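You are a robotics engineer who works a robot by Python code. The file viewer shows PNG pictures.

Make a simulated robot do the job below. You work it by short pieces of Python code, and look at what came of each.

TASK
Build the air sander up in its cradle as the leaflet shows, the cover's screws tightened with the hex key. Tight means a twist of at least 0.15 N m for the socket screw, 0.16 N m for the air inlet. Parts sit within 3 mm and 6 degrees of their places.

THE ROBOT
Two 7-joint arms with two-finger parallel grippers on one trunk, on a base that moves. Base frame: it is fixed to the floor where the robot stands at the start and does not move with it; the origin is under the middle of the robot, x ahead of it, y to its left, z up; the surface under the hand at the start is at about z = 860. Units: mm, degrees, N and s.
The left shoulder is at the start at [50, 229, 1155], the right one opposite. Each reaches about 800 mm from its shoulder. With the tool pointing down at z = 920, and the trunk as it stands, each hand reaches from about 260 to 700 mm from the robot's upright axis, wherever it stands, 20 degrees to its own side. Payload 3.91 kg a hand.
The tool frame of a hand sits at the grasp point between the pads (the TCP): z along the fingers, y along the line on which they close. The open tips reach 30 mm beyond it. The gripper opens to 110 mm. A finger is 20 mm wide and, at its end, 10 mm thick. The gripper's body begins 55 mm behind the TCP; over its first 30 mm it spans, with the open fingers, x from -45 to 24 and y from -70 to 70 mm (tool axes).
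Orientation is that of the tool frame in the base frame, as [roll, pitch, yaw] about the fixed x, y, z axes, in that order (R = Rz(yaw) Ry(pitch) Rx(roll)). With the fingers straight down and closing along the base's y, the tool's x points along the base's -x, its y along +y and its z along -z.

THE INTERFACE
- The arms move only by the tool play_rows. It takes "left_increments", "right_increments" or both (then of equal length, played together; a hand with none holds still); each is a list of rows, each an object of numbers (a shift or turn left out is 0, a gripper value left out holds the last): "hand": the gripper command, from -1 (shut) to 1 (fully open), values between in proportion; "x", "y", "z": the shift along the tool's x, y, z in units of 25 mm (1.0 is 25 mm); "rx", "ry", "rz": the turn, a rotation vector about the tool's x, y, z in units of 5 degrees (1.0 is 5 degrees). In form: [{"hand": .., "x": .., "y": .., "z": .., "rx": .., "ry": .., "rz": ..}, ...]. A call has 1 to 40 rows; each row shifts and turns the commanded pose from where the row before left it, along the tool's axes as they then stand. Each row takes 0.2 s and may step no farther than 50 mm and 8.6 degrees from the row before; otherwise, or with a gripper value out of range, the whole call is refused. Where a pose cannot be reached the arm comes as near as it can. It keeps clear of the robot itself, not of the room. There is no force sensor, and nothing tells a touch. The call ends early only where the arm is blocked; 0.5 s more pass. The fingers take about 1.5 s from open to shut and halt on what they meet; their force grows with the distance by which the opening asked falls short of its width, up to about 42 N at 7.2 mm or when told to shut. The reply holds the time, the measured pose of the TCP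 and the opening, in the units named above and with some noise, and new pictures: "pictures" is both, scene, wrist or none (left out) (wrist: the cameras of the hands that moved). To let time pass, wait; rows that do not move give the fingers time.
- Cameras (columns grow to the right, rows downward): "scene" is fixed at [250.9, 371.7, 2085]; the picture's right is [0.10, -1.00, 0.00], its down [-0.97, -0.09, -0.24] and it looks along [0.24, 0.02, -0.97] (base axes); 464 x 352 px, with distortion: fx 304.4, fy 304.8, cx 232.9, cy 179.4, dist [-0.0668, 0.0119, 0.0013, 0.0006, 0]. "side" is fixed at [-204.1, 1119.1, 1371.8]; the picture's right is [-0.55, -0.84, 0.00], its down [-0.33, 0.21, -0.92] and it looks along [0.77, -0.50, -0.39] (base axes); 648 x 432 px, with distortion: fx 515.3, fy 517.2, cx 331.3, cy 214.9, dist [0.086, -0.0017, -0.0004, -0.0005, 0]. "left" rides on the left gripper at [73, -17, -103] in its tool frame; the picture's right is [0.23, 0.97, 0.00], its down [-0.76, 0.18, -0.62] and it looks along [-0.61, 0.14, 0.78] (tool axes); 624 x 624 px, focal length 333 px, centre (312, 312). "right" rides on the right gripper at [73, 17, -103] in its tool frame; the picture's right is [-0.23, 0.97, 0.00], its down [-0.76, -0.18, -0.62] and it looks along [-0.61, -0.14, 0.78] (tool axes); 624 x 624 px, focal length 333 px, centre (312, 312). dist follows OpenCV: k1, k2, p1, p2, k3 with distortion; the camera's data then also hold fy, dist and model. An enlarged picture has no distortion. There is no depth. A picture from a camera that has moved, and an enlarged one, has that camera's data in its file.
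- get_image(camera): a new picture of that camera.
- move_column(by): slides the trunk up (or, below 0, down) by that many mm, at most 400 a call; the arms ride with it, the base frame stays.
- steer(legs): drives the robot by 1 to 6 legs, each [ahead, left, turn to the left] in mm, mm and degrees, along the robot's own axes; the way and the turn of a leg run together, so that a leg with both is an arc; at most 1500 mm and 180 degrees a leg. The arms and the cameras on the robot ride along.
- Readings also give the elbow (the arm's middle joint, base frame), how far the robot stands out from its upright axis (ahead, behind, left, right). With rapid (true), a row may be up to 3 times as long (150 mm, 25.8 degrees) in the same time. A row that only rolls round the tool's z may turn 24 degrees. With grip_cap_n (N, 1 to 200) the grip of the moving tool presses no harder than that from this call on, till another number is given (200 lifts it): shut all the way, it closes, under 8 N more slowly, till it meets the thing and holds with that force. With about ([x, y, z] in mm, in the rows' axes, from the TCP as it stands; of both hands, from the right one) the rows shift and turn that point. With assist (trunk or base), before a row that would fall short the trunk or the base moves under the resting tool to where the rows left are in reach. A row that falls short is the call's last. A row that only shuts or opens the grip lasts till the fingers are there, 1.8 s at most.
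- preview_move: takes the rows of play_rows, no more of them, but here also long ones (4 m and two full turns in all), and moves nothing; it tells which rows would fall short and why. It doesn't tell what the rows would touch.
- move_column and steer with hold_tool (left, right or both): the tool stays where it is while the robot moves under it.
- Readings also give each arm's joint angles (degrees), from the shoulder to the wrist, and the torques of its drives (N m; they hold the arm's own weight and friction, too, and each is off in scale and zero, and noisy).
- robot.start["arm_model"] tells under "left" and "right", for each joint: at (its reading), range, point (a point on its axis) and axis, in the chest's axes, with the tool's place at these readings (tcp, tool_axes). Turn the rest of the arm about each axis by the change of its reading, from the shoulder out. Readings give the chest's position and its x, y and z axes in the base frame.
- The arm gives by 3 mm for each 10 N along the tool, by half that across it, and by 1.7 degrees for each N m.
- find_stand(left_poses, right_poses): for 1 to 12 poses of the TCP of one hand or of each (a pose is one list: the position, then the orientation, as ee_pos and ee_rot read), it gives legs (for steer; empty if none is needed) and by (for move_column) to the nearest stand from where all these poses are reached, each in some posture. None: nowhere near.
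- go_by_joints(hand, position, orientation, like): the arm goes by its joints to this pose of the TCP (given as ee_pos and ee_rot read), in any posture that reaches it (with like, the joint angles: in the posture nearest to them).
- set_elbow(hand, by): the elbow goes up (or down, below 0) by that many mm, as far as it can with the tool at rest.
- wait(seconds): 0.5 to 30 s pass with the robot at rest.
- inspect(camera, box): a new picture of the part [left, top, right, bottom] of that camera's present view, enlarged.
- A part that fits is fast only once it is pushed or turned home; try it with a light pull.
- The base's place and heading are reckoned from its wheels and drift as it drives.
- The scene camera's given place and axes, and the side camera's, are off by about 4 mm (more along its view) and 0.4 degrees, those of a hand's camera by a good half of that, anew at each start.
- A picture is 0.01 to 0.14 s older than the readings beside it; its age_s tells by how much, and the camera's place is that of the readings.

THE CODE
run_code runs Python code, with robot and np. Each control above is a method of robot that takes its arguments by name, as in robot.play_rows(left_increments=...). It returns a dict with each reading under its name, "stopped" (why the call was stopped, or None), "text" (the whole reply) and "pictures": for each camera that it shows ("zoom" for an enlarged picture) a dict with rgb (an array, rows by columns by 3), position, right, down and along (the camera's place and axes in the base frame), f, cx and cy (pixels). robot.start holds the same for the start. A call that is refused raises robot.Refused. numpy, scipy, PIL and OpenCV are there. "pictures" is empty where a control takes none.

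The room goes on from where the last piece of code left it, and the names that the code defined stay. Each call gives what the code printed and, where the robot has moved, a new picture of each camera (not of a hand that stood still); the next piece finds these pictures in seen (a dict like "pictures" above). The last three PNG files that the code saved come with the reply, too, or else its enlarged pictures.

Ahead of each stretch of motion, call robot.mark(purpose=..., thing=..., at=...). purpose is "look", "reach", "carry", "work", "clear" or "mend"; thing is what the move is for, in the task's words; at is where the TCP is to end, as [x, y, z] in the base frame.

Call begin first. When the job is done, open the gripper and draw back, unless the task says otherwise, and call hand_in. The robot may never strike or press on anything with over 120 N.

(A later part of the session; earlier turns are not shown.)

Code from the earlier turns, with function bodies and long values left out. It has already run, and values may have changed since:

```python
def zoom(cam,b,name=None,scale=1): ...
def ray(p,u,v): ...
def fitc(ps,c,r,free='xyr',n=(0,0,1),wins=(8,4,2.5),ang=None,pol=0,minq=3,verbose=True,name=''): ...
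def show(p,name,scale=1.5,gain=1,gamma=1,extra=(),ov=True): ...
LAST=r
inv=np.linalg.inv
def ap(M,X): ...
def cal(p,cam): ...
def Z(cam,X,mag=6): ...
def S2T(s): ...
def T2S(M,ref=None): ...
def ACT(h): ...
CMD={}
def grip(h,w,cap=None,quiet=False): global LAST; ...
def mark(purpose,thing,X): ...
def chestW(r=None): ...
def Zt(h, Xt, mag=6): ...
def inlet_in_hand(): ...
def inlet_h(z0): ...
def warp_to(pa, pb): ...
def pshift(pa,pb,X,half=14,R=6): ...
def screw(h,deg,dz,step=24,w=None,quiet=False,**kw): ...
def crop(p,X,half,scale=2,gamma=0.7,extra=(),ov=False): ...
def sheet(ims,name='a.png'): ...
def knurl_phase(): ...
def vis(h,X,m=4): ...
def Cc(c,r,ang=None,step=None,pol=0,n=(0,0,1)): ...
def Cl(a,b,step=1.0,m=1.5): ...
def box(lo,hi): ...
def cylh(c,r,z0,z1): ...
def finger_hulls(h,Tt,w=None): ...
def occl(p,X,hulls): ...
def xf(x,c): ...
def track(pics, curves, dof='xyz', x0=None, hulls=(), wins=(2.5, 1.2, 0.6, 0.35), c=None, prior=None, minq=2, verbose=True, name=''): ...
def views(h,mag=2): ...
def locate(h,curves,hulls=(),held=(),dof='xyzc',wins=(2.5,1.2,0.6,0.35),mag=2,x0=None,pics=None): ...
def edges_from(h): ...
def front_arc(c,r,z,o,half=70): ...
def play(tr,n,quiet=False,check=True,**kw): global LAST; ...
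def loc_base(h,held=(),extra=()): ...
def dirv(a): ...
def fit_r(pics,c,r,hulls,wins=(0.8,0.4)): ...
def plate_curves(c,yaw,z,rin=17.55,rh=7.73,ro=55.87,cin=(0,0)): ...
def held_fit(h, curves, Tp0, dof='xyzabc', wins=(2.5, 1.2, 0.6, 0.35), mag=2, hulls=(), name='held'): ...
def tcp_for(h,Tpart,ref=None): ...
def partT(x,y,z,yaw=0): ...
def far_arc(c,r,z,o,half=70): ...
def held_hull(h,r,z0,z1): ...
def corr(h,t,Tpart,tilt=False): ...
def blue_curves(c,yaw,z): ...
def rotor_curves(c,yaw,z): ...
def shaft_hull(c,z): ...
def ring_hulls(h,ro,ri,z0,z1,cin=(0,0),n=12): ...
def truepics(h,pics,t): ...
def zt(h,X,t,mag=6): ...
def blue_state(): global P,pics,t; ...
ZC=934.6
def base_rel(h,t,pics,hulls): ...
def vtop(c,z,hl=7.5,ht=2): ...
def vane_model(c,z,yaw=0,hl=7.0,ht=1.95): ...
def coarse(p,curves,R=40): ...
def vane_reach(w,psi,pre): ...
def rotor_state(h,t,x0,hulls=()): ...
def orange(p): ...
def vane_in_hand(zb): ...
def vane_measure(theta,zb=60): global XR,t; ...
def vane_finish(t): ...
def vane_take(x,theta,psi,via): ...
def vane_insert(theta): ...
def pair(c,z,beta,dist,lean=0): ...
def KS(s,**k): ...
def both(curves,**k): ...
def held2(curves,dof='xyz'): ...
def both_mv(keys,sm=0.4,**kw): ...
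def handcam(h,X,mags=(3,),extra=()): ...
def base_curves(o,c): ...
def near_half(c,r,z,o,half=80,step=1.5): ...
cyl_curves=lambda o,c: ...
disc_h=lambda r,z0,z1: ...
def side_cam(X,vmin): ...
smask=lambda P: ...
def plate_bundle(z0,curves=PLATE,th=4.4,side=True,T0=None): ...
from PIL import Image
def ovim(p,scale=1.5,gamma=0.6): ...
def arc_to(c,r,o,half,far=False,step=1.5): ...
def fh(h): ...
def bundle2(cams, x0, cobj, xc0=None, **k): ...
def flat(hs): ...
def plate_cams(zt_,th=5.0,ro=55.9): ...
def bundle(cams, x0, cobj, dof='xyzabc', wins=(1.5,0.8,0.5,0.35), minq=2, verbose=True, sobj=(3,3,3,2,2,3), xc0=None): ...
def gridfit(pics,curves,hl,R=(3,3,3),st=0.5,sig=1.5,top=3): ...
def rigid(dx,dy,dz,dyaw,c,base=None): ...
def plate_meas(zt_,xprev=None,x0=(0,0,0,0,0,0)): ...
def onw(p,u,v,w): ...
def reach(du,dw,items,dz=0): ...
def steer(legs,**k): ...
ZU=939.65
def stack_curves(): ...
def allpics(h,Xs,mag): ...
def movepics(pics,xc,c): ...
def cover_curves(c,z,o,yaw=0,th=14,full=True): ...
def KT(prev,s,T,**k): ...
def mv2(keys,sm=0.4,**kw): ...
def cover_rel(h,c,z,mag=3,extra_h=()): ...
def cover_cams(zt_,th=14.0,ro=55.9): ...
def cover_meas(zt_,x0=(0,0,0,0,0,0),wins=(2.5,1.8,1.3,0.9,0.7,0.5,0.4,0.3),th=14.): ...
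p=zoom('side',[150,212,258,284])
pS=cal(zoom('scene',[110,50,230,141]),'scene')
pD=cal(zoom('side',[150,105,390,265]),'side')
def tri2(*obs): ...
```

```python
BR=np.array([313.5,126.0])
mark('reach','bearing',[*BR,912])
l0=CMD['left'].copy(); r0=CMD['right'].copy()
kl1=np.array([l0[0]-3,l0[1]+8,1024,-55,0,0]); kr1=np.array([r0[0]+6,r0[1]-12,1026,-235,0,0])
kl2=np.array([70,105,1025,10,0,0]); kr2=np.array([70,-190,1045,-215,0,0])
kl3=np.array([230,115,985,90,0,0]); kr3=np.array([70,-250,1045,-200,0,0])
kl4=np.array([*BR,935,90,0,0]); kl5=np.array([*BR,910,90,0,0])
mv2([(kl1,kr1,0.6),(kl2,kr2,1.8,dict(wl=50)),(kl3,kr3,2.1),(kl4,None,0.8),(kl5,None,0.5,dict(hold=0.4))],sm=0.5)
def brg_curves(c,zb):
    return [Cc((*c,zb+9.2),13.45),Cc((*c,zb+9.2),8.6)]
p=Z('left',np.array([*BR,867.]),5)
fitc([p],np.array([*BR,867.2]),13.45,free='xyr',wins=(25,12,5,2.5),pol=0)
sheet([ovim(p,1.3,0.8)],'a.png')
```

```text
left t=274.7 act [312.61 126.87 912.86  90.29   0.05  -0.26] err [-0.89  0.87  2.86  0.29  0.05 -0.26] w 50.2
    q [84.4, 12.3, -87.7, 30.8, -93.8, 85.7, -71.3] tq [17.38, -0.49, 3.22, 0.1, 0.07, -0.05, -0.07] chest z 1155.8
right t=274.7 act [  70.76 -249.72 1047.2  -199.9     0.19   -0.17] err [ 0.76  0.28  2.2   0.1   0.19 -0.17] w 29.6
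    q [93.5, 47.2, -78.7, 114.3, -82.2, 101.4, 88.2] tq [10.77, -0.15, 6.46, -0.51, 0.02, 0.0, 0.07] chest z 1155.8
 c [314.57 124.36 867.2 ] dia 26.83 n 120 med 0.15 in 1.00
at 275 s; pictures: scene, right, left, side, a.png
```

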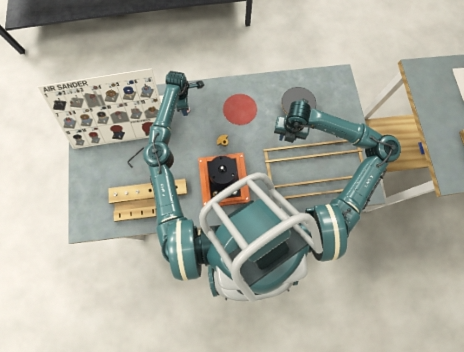

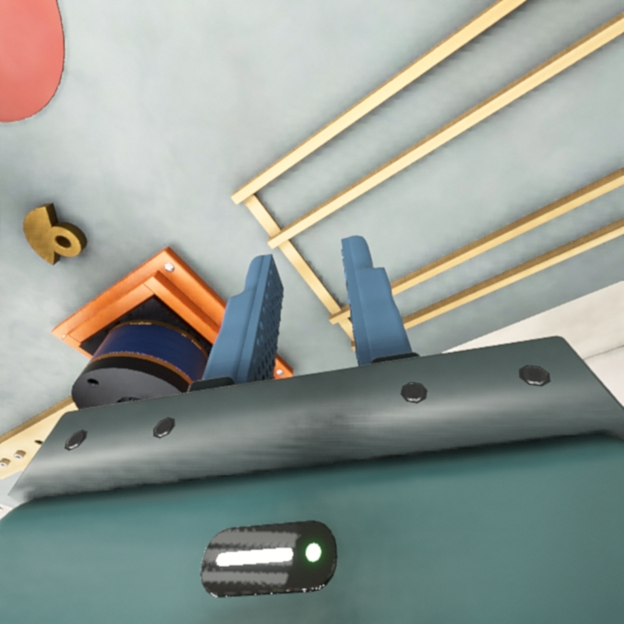

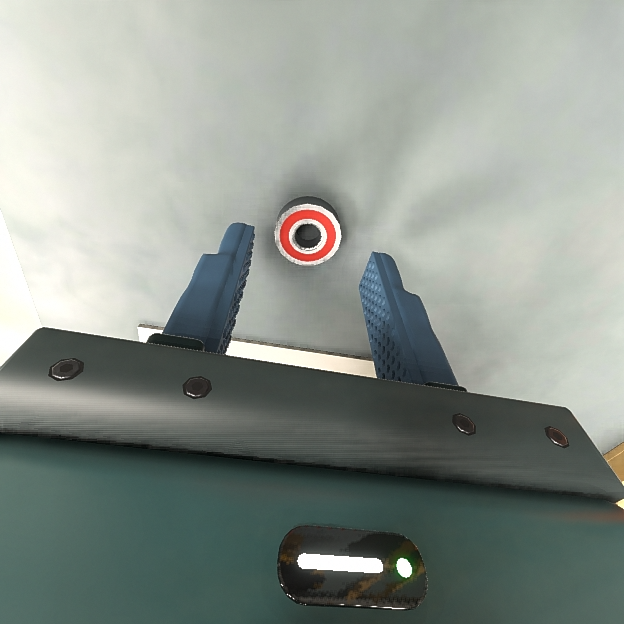

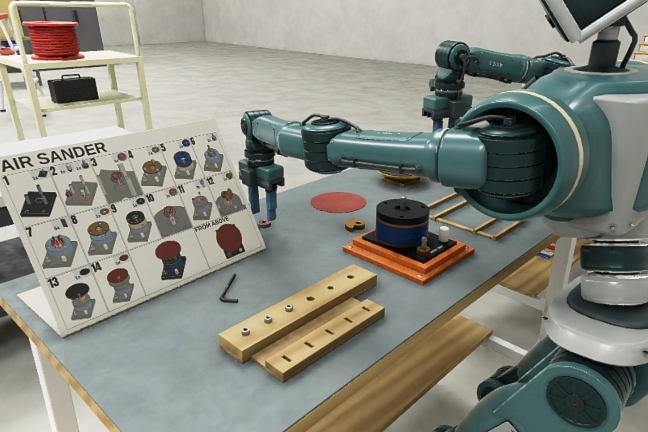

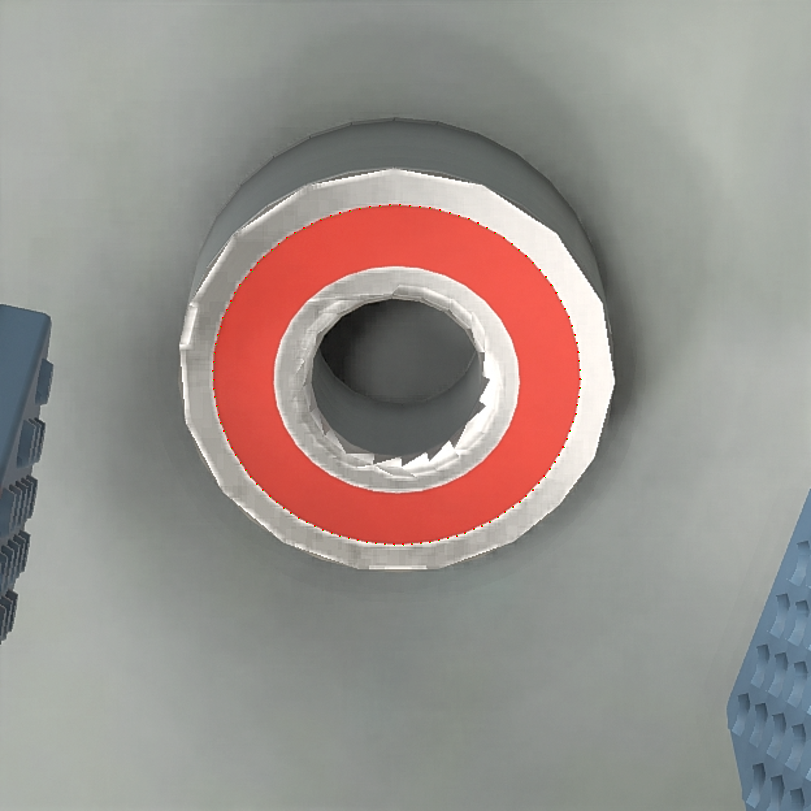

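```python
s=CMD['left'].copy(); s[:3]+=[1.6,-2.1,-19.8]
mark('reach','bearing',s[:3])
mv2([(s,None,0.7,dict(hold=0.1,wl=42))],sm=0.3)
p=Z('left',np.array([*BR,867.]),5)
fitc([p],np.array([*BR,867.2]),13.45,free='xyr',wins=(25,12,5,2.5),pol=0)
grip('left',0,cap=30)
def brg_in_hand(h='left',z0=25.5):
    p=Zt(h,np.array([0,0,z0]),4)
    hl=list(finger_hulls(h,np.eye(4)))
    x=track([p],[Cc((0,0,z0),13.45),Cc((0,0,z0),8.3)],dof='xyz',hulls=hl,wins=(2.5,1.2,0.6,0.35))
    return x,p
x,p=brg_in_hand(); sheet([ovim(p,1.3,0.8)],'a.png') if False else show(p,'a.png')
```

```text
left t=276.1 act [314.17 126.11 893.14  90.23   0.09  -0.14] err [-0.93  2.21  2.94  0.23  0.09 -0.14] w 42.0
    q [82.7, 10.3, -87.9, 27.0, -94.0, 83.8, -73.0] tq [17.77, 0.23, 3.07, 0.25, 0.05, 0.03, -0.05] chest z 1155.8
 c [314.4  125.77 867.2 ] dia 26.85 n 120 med 0.20 in 1.00
left t=276.8 act [314.17 126.1  893.13  90.23   0.1   -0.14] err [-0.93  2.2   2.93  0.23  0.1  -0.14] w 29.2
    q [82.7, 10.2, -87.9, 27.0, -94.0, 83.8, -73.0] tq [17.58, -0.46, 2.77, -0.16, 0.05, 0.05, -0.1] chest z 1155.8
 track  [ 0.05 -0.02  0.67] n 125 in 0.85 | per curve 0:+0.00(98) 1:+0.03(27)
at 277 s; pictures: scene, left, side, a.png
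```

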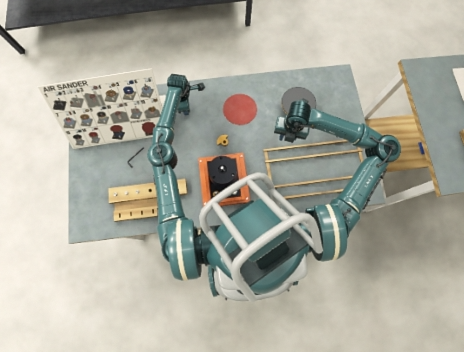

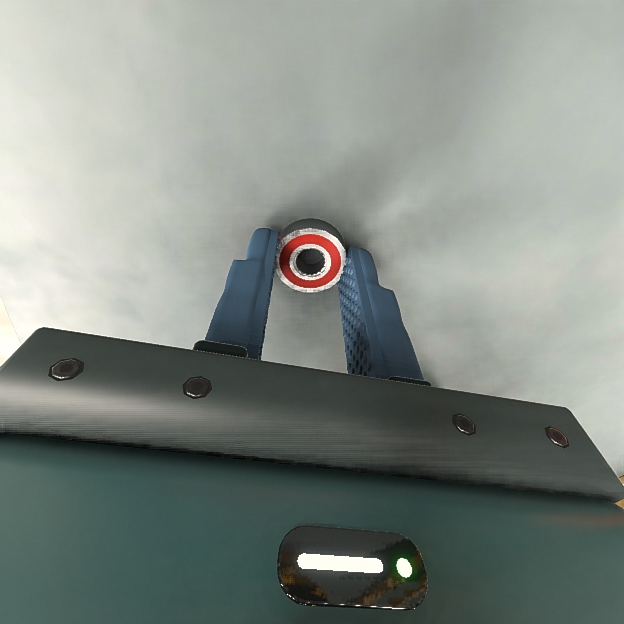

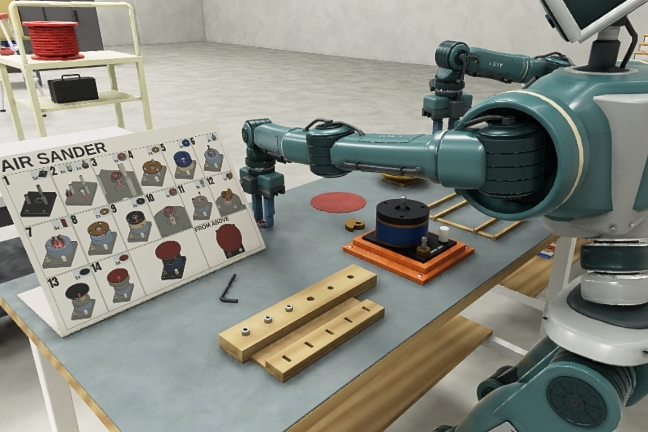

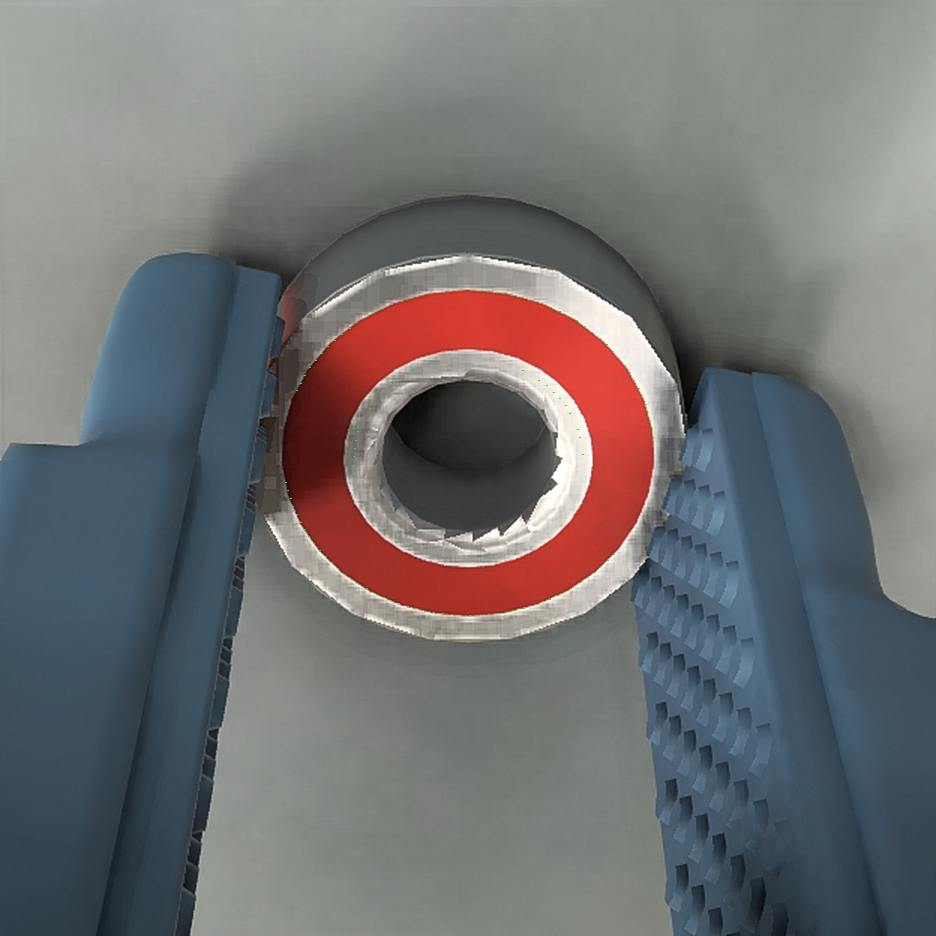

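```python
s0=CMD['left'].copy()
mark('carry','bearing',[0,0,1020])
mv2([(np.array([s0[0]-5,s0[1]-3,940,90,0,0]),None,0.5),(np.array([190,75,1015,90,0,0]),None,0.8),(np.array([20,8,1034,90,0,0]),None,1.0),(np.array([0,0,1020,90,0,0]),None,0.6,dict(hold=0.5))],sm=0.5)
ZK=954.65; KC=np.array([0.0,0.2]); HOLES=[KC+45*dirv(a-0.2)[:2] for a in (0,125,-125)]
def top_curves(o,pocket=True,holes=(0,1,2)):
    cs=[Cc((*KC,ZK),55.9),arc_to((*KC,ZU),55.9,o,40),arc_to((*KC,ZC),55.9,o,40)]
    if pocket: cs.append(Cc((*KC,ZK),17.1))
    return cs+[Cc((*HOLES[i],ZK),5.1) for i in holes]
def top_loc(h,hulls=(),pocket=True,holes=(0,1,2),extra=(),mag=3,quiet=False):
    a=ACT(h); f=dirv(a[3])[:2]; sd=np.array([-f[1],f[0]])
    pics=[Z(h,np.array([*(KC+i*30*f+k*35*sd),ZK]),mag) for i in (-1,1) for k in (-1,1)]
    o=pics[0]['position']; cs=top_curves(o,pocket,holes)+list(extra); hl=flat(fh(h)+list(hulls)+[cylh((0,0),7,950,983),body_hull(h)])
    g=gridfit(pics,cs,hl,R=(3.5,3.5,3.5),st=0.5,top=1)
    cm=dict(pics=pics,static=cs,moving=[],hs=hl,hm=[],sig=(5,5,5,0.2,0.2,1),c=np.array([0,0,ZK]))
    x,obs=bundle([cm],np.zeros(6),np.zeros(3),dof='',wins=(0.9,0.6,0.4,0.3),xc0=[np.r_[g,0,0,0]],minq=1.2)
    t=T2S(inv(xf(x[:6],cm['c']))@S2T(a),ref=a); print(h,'true',t.round(2),'true-cmd',(t-CMD[h]).round(2))
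    return t,pics,x[:6]
def body_hull(h): return ap(S2T(ACT(h)),box((-45,-70,-85),(24,70,-55)))
Tt=S2T(ACT('left'))
t,pics,xc=top_loc('left',hulls=[ap(Tt,cylh((0,0),17,25,36))])
x,p=brg_in_hand(z0=26.17)
print('bearing centre',ap(S2T(t),np.array([[x[0],x[1],26.17+x[2]+9.2]])).round(2))
sheet([ovim(q,0.75,0.5) for q in pics],'a.png'); ovim(Z('side',np.array([0,0,965.]),6),2,0.6).save('b.png')
```

```text
left t=280.5 act [  -0.89    0.99 1021.08   90.19    0.07   -0.13] err [-0.89  0.99  1.08  0.19  0.07 -0.13] w 29.3
    q [93.5, 30.9, -82.2, 122.9, -82.4, 96.4, 2.8] tq [11.0, -0.16, 5.83, -1.08, 0.03, -0.03, -0.08] chest z 1156.2
grid [([1.5, 0.0, 0.0], 1875)]
cam 0 [ 1.19  0.3  -0.69 -0.13  0.01 -0.29] S0:294(-0.00/0.06) S1:34(0.12/0.12) S2:67(-0.03/0.10) S3:313(-0.01/0.02) S4:59(0.08/0.08) S5:12(0.07/0.07) S6:25(0.03/0.04)
left true [  -2.1     0.53 1021.76   90.49   -0.07   -0.14] true-cmd [-2.1   0.53  1.76  0.49 -0.07 -0.14]
 track  [ 0.11 -0.01  0.02] n 100 in 1.00 | per curve 0:+0.00(99) 1:-0.04(1)
bearing centre [[ -1.99   0.46 986.37]]
at 281 s; pictures: scene, left, side, a.png, b.png
```

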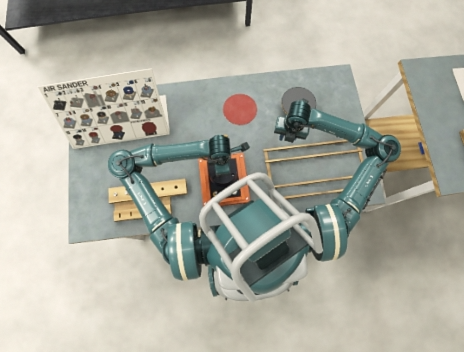

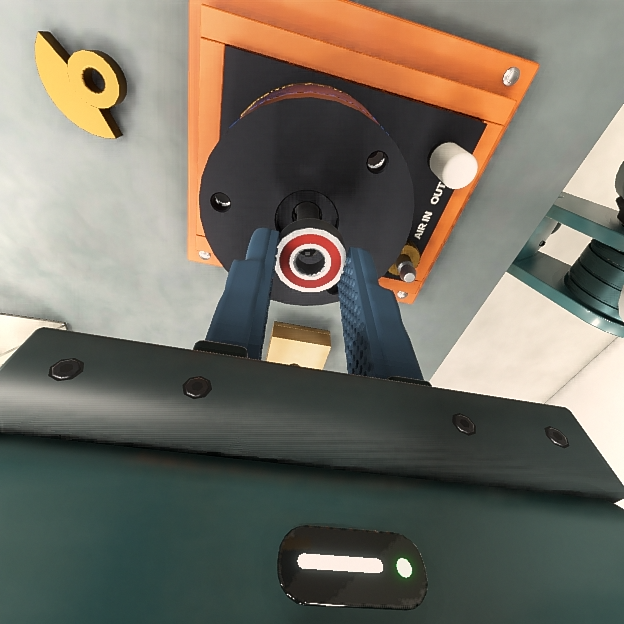

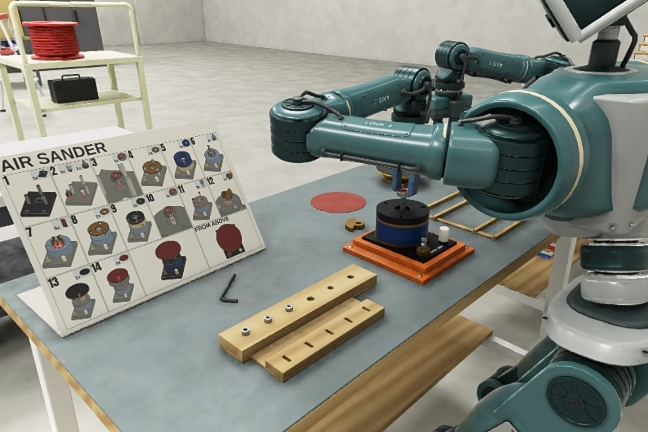

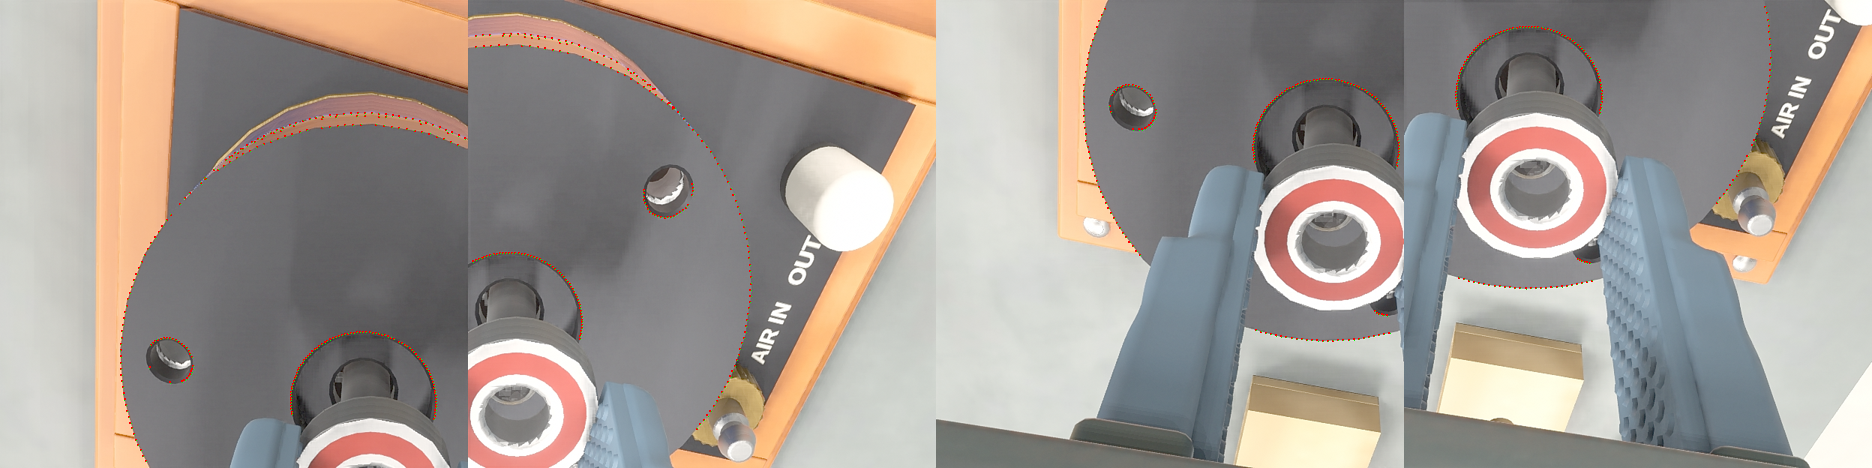

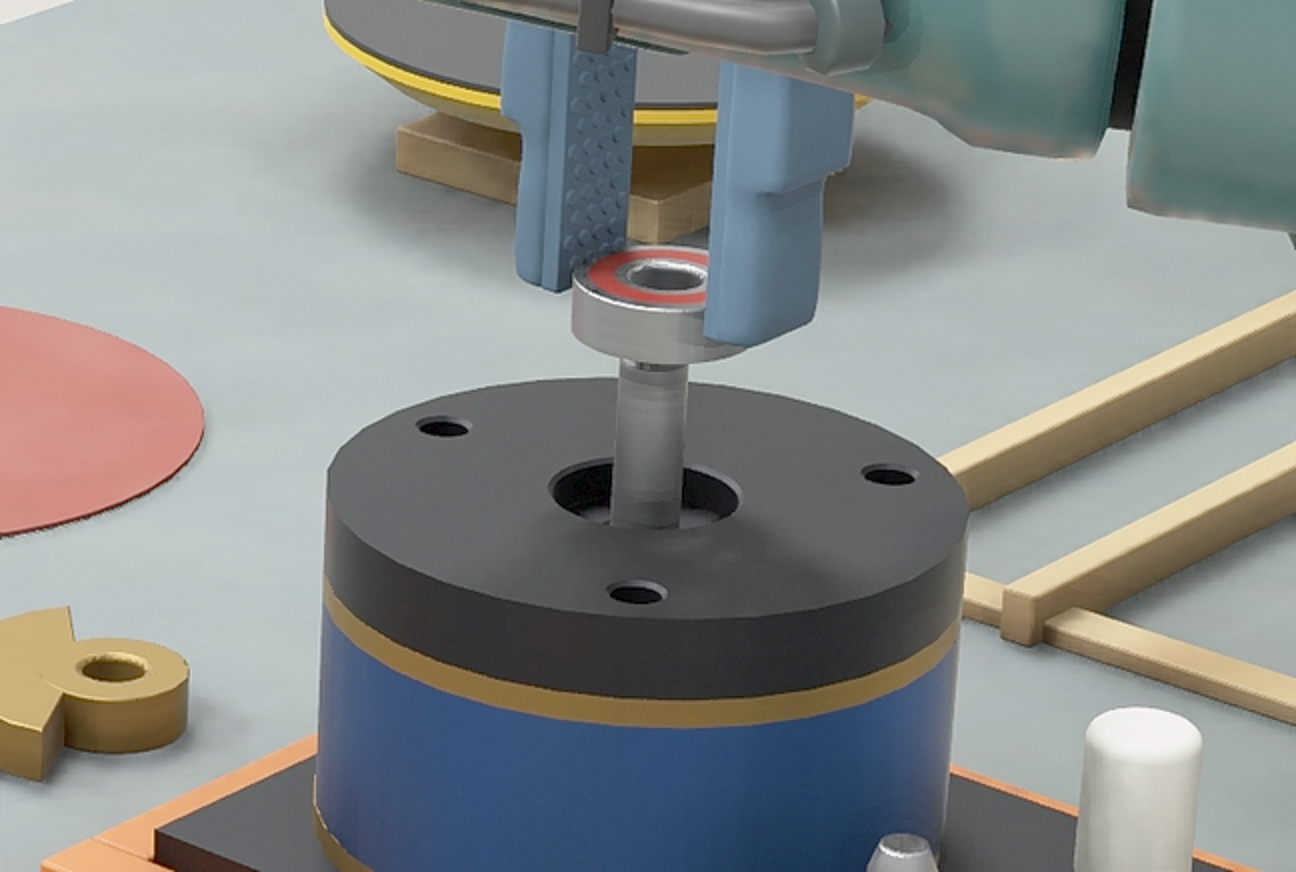

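```python
s=CMD['left'].copy(); s[:3]+=[1.45,-0.15,-2.0]; s2=s.copy(); s2[2]-=9; s3=s2.copy(); s3[2]-=18.5; s3[0]+=0.2
mark('carry','bearing',s3[:3])
mv2([(s,None,0.4,dict(hold=0.2)),(s2,None,0.9),(s3,None,0.8,dict(hold=0.2))],sm=0.3)
Tt=S2T(ACT('left'))
t,pics,xc=top_loc('left',hulls=[ap(Tt,cylh((0,0),17,25,36))])
x,p=brg_in_hand(z0=26.17)
print('bearing centre',ap(S2T(t),np.array([[x[0],x[1],26.17+x[2]+9.2]])).round(2))
sheet([ovim(q,0.75,0.5) for q in pics],'a.png'); ovim(Z('side',np.array([0,0,965.]),6),2,0.6).save('b.png')
```

```text
left t=283.2 act [ -1.08   0.51 991.8   90.23   0.12  -0.16] err [-2.73  0.66  1.3   0.23  0.12 -0.16] w 29.3
    q [90.4, 31.1, -85.0, 123.4, -87.0, 94.1, 2.6] tq [10.87, 0.2, 5.98, -0.25, 0.01, -0.11, -0.05] chest z 1156.2
grid [([0.0, 0.0, -1.0], 1367)]
cam 0 [-0.23 -0.11 -0.68 -0.18 -0.05 -0.22] S0:270(-0.01/0.05) S1:46(0.08/0.08) S2:52(0.00/0.08) S3:165(-0.01/0.02) S4:49(0.06/0.06) S5:18(-0.00/0.03) S6:31(0.00/0.06)
left true [ -0.82   0.5  992.48  90.45  -0.06  -0.12] true-cmd [-2.47  0.65  1.98  0.45 -0.06 -0.12]
 track  [  4.86  -1.32 -10.45] n 89 in 0.62 | per curve 0:+0.01(64) 1:+0.08(25)
bearing centre [[  0.59  -4.32 967.56]]
at 283 s; pictures: scene, left, side, a.png, b.png
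```

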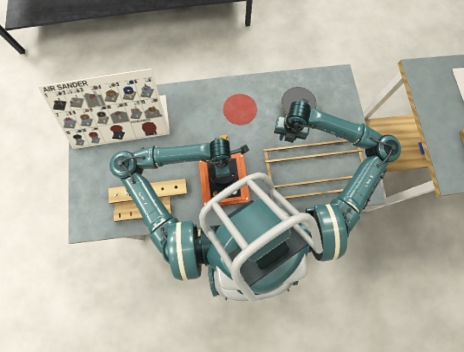

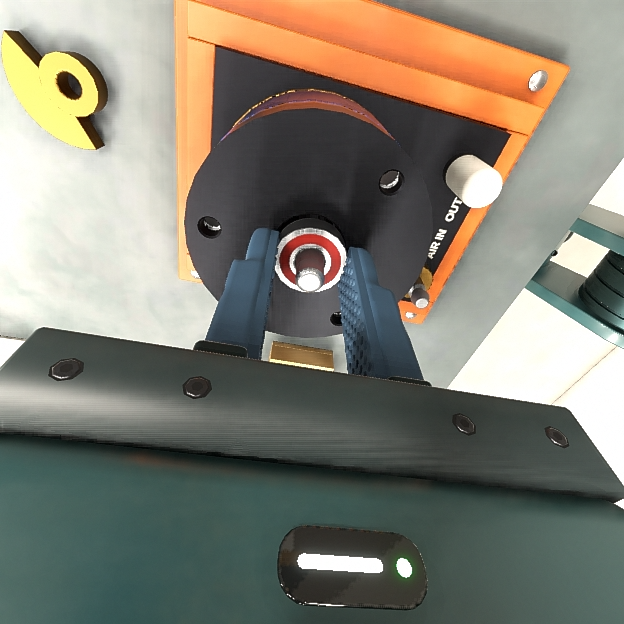

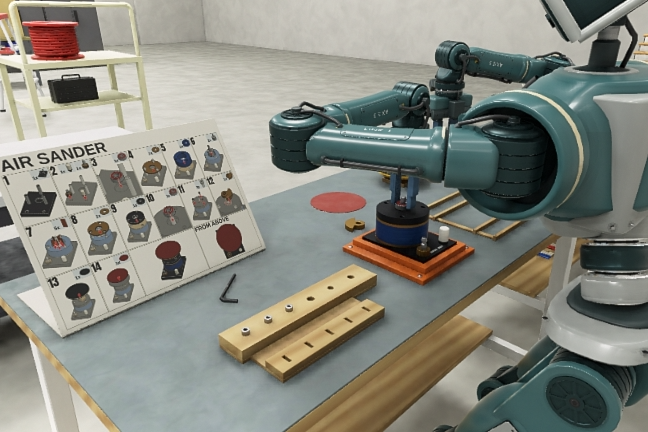

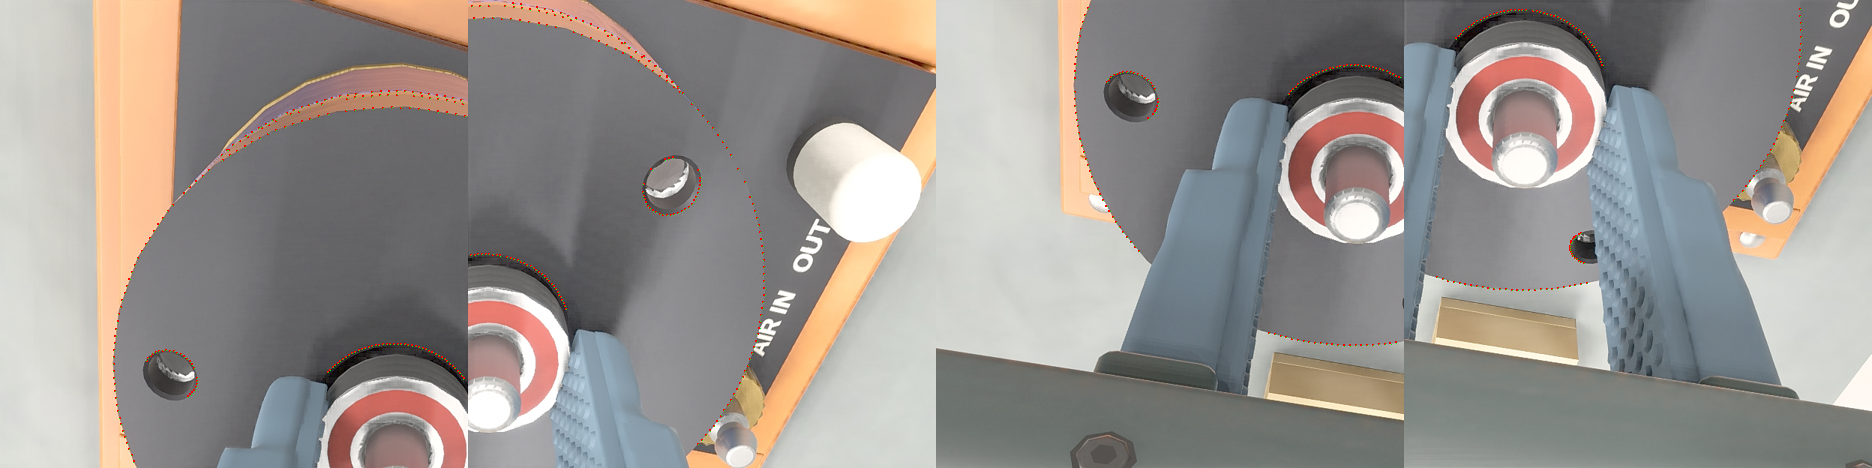

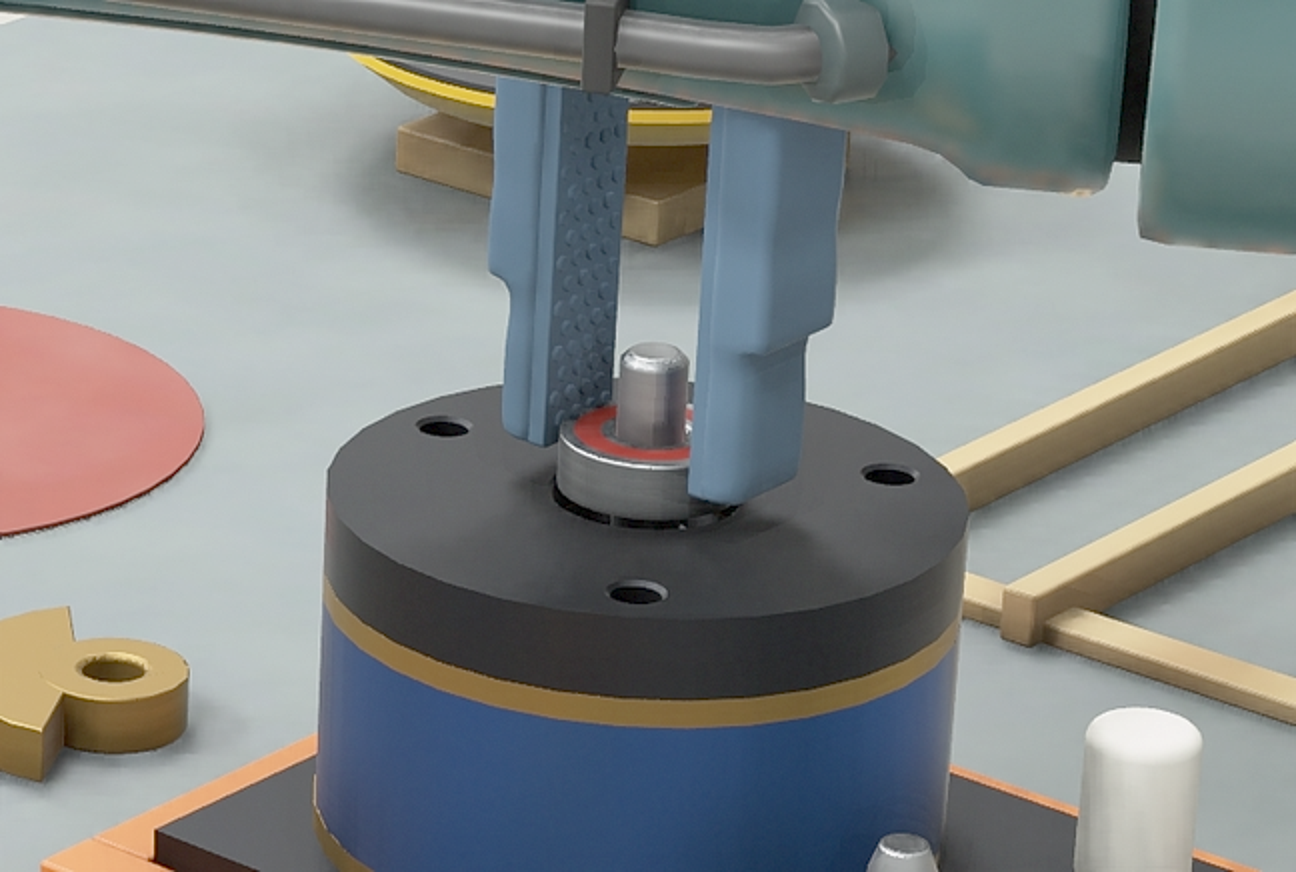

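```python
s=CMD['left'].copy(); s[:3]+=[0.6,-0.15,-1.2]; s2=s.copy(); s2[2]-=5.7
mark('carry','bearing',s2[:3])
mv2([(s,None,0.4,dict(hold=0.2)),(s2,None,1.0,dict(hold=0.2))],sm=0.3)
Tt=S2T(ACT('left'))
t,pics,xc=top_loc('left',hulls=[ap(Tt,cylh((0,0),17,25,36))],pocket=False)
def brg_top(z0):
    ps=movepics([Z('side',np.array([0,0,955.]),6)],[0.22,-0.33,-0.52,-0.03,0.08,0.05],np.array([0,0,935.]))
    hl=flat(fh('left')+[cylh((0,0),6.5,z0,983)])
    x=track(ps,[Cc((0,0.2,z0),13.45)],dof='z',hulls=hl,wins=(1.5,0.8,0.5))
    ovim(dict(ps[0],ov=[]),2,0.6).save('b.png'); print('seal plane z',z0+x[2]); return x
brg_top(959.3)
```

```text
left t=285.4 act [  0.92   0.16 985.33  90.16  -0.05  -0.11] err [-1.33  0.46  1.73  0.16 -0.05 -0.11] w 29.3
    q [89.7, 31.0, -85.6, 123.4, -88.0, 93.7, 2.6] tq [12.07, 0.1, 6.31, 0.08, 0.04, -0.24, -0.02] chest z 1156.2
grid [([1.5, 0.0, -0.5], 1046)]
cam 0 [ 1.15  0.11 -0.51 -0.07 -0.01 -0.36] S0:266(-0.01/0.06) S1:38(0.05/0.06) S2:49(-0.02/0.10) S3:52(0.03/0.05) S4:18(-0.01/0.03) S5:32(-0.02/0.09)
left true [ -0.22   0.02 985.83  90.52  -0.12  -0.1 ] true-cmd [-2.47  0.32  2.23  0.52 -0.12 -0.1 ]
 track  [-1.21] n 31 in 0.71 | per curve 0:-0.00(31)
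seal plane z 958.0934402035236
at 285 s; pictures: scene, left, side, b.png
```

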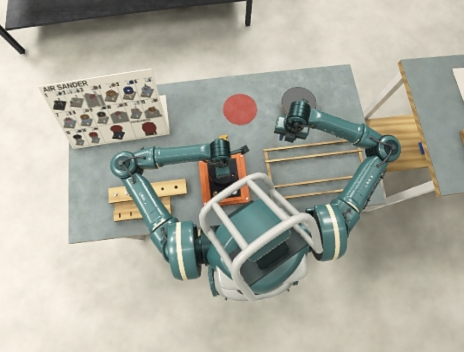

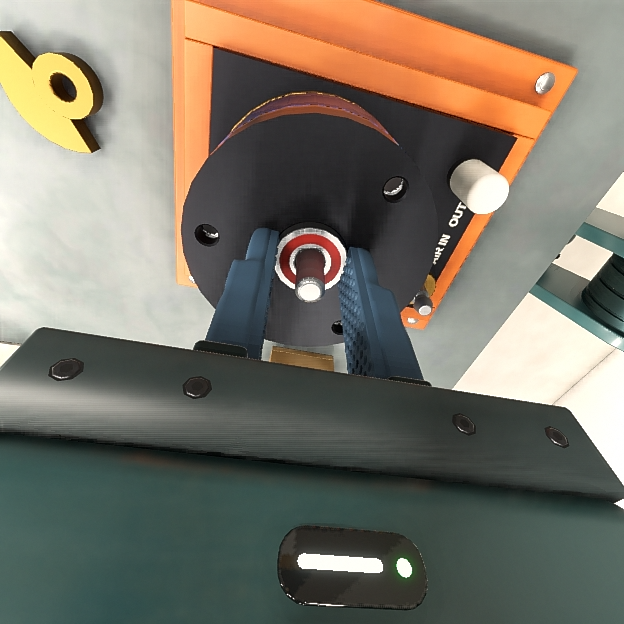

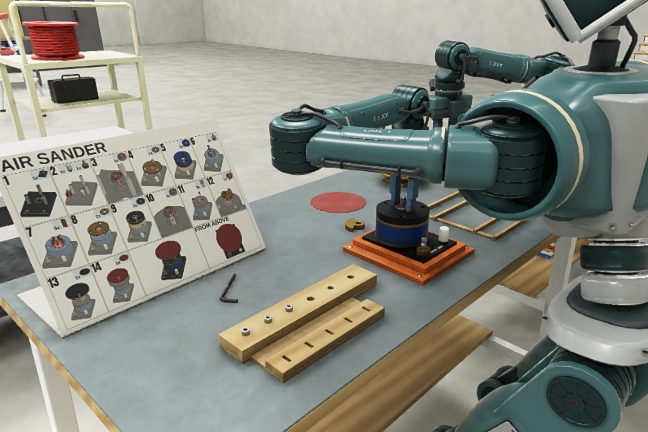

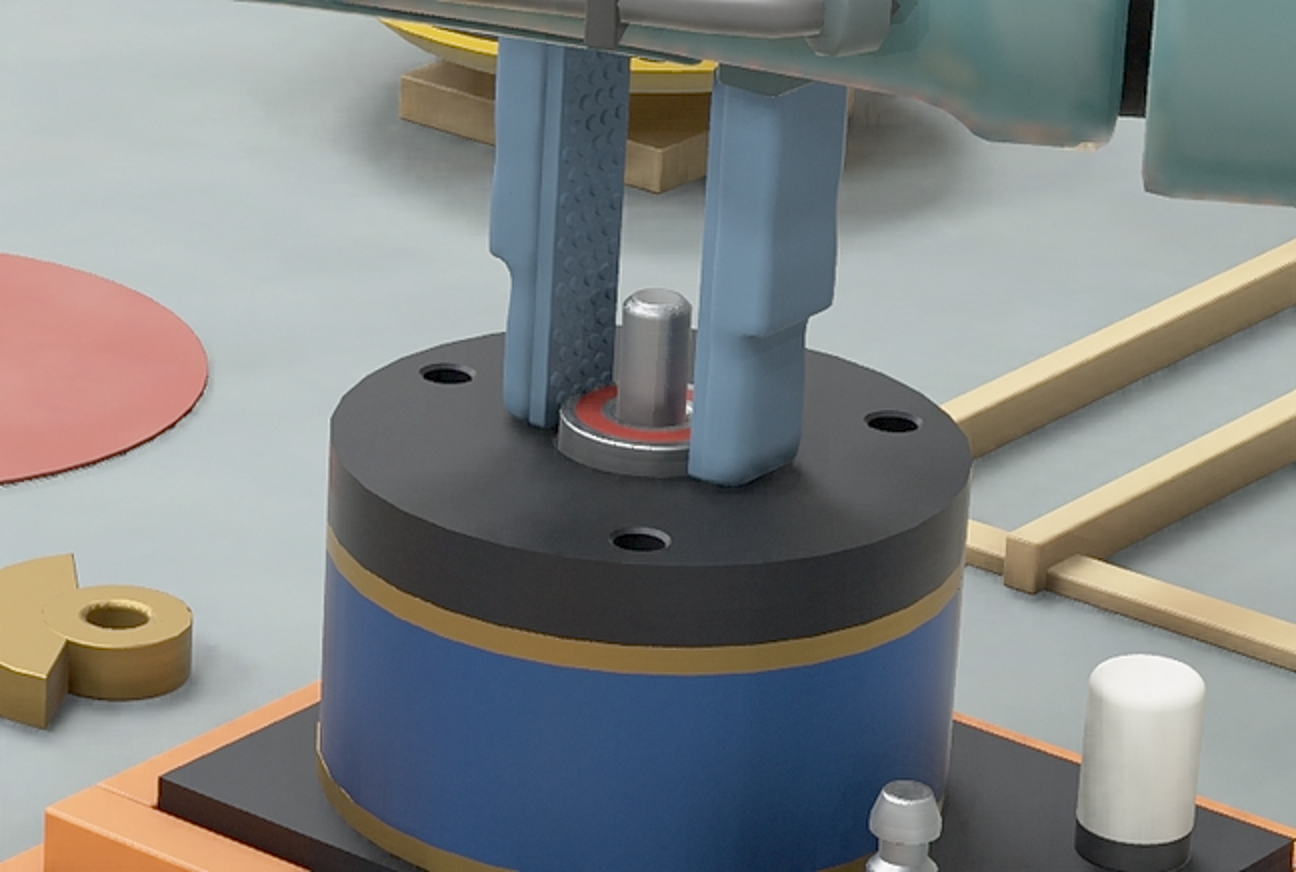

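```python
s=CMD['left'].copy()
mark('work','bearing',[0,0,986])
grip('left',37,cap=30,quiet=True)
s1=s.copy(); s1[2]+=8
mv2([(s1,None,0.4)],sm=0.2,quiet=True)
grip('left',16.5,quiet=True)
ovim(Z('side',np.array([0,0,960.]),6),1.5,0.6).save('a.png')
s2=s.copy(); s2[2]=978.2
mv2([(s2,None,1.4,dict(hold=0.4))],sm=0.3)
t,pics,xc=top_loc('left',hulls=[cylh((0,0),16.5,950,958)],pocket=False)
brg_top(955.9)
```

```text
left t=289.8 act [  0.38   1.21 986.05  90.17  -0.09  -0.21] err [-1.87  1.51  7.85  0.17 -0.09 -0.21] w 16.3
    q [89.6, 31.2, -85.4, 123.2, -88.0, 93.9, 2.3] tq [5.72, -1.73, 1.72, -0.69, -0.25, -0.92, -0.07] chest z 1157.5
grid [([0.5, 0.0, -1.5], 1011)]
cam 0 [ 0.37 -0.07 -1.16 -0.07 -0.04 -0.34] S0:258(-0.00/0.05) S1:36(0.08/0.08) S2:46(-0.03/0.09) S3:50(0.04/0.05) S5:33(-0.03/0.08)
left true [  0.03   1.24 987.21  90.52  -0.15  -0.17] true-cmd [-2.22  1.54  9.01  0.52 -0.15 -0.17]
 track  [-1.25] n 23 in 0.61 | per curve 0:+0.00(23)
seal plane z 954.6491646596824
at 290 s; pictures: scene, left, side, a.png, b.png
```

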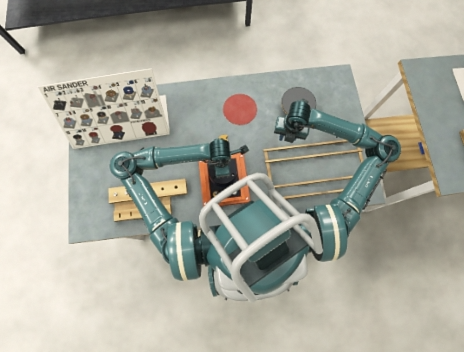

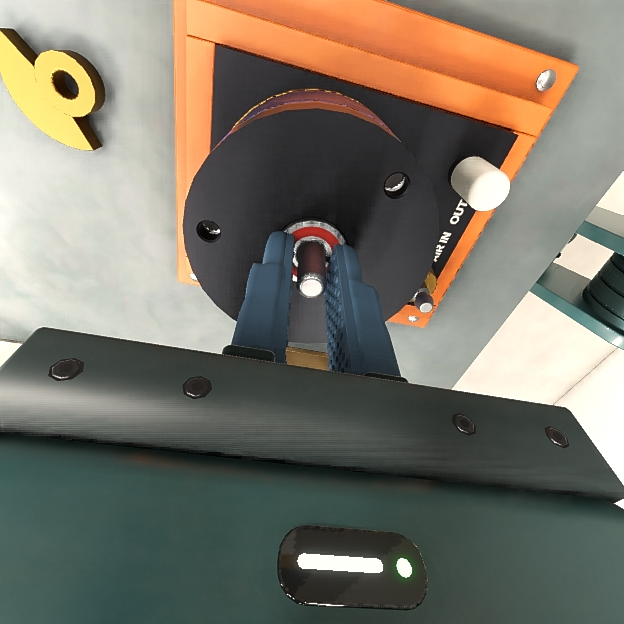

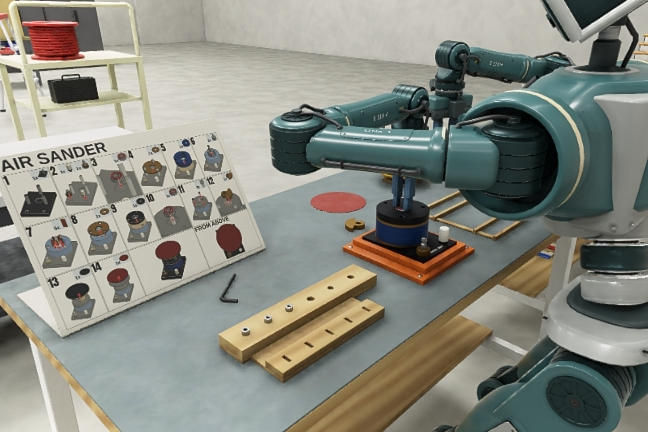

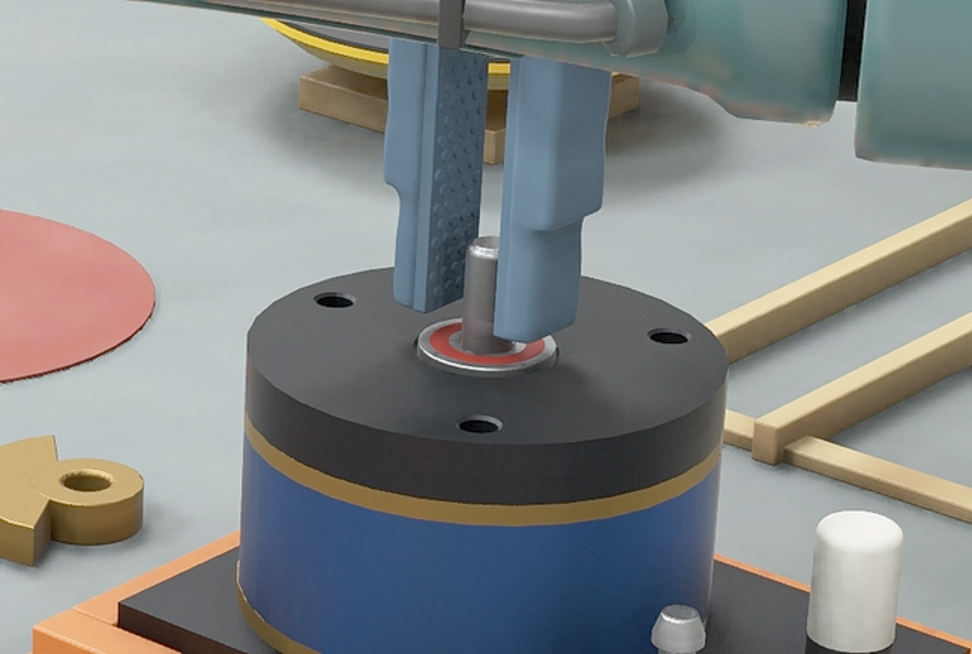

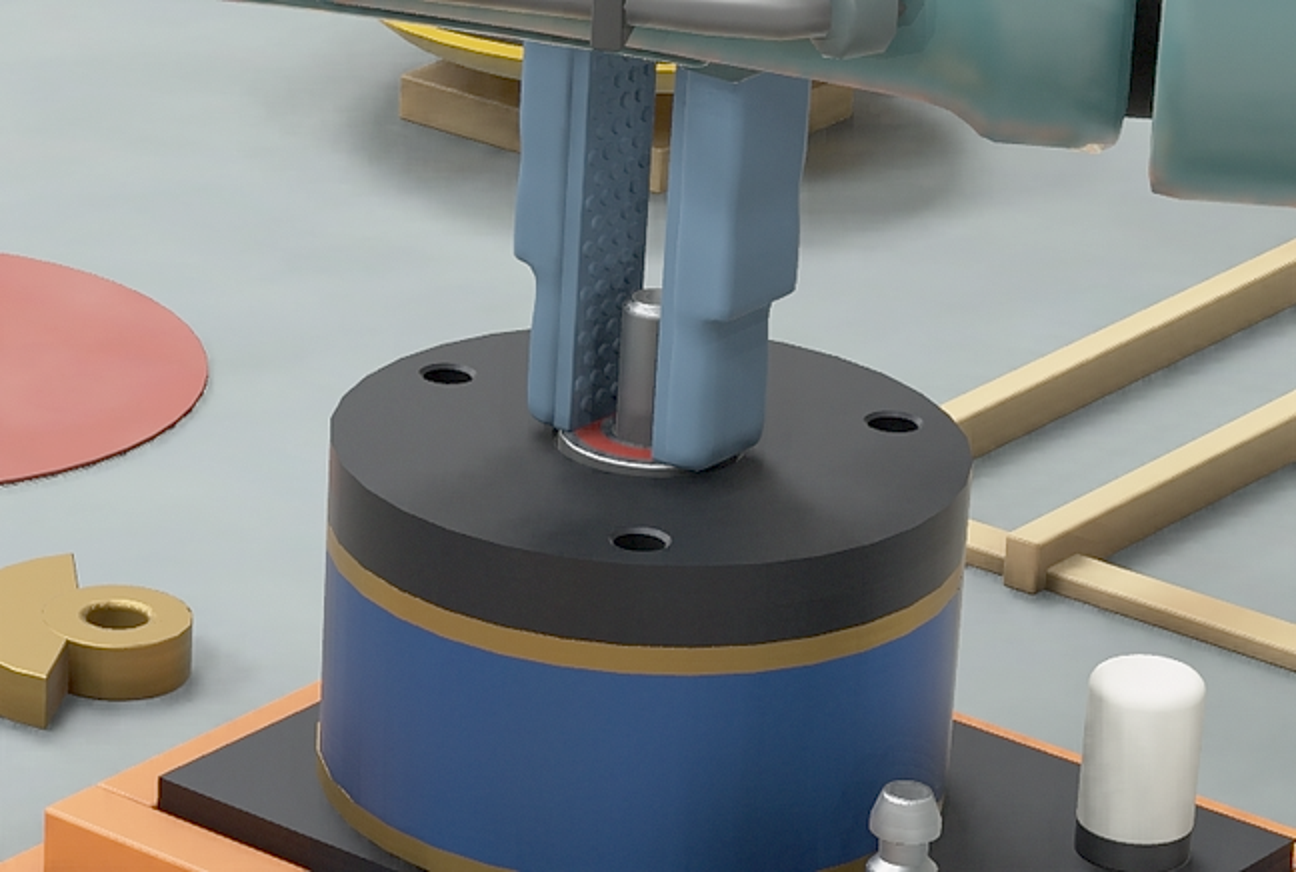

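```python
SCR=[np.array([-30.,350]),np.array([-30.,395]),np.array([-30.,440])]
s=CMD['left'].copy(); s1=s.copy(); s1[2]=1018
mark('clear','bearing',s1[:3])
mv2([(s1,None,0.7,dict(wl=24))],sm=0.3,quiet=True)
mark('reach','socket screw',[*SCR[0],930])
mv2([(np.array([-15,170,1015,170,0,0]),None,2.0),(np.array([*SCR[0],950,245,0,0]),None,1.9),(np.array([*SCR[0],928,245,0,0]),None,0.5,dict(hold=0.4))],sm=0.5)
p=Z('left',np.array([*SCR[0],888.]),6); p2=Z('left',np.array([*SCR[1],888.]),6)
sheet([ovim(p,1.3,0.8),ovim(p2,1.3,0.8)],'a.png'); ovim(Z('side',np.array([*SCR[0],890.]),6),2,0.7).save('b.png')
```

```text
left t=296.4 act [-32.77 351.16 929.57 245.19   0.19   0.06] err [-2.77  1.16  1.57  0.19  0.19  0.06] w 24.1
    q [78.2, 98.1, -86.4, 124.8, -93.5, 82.4, 92.1] tq [3.84, 1.68, 5.93, 0.42, 0.0, -0.03, -0.05] chest z 1156.7
at 296 s; pictures: scene, left, side, a.png, b.png
```

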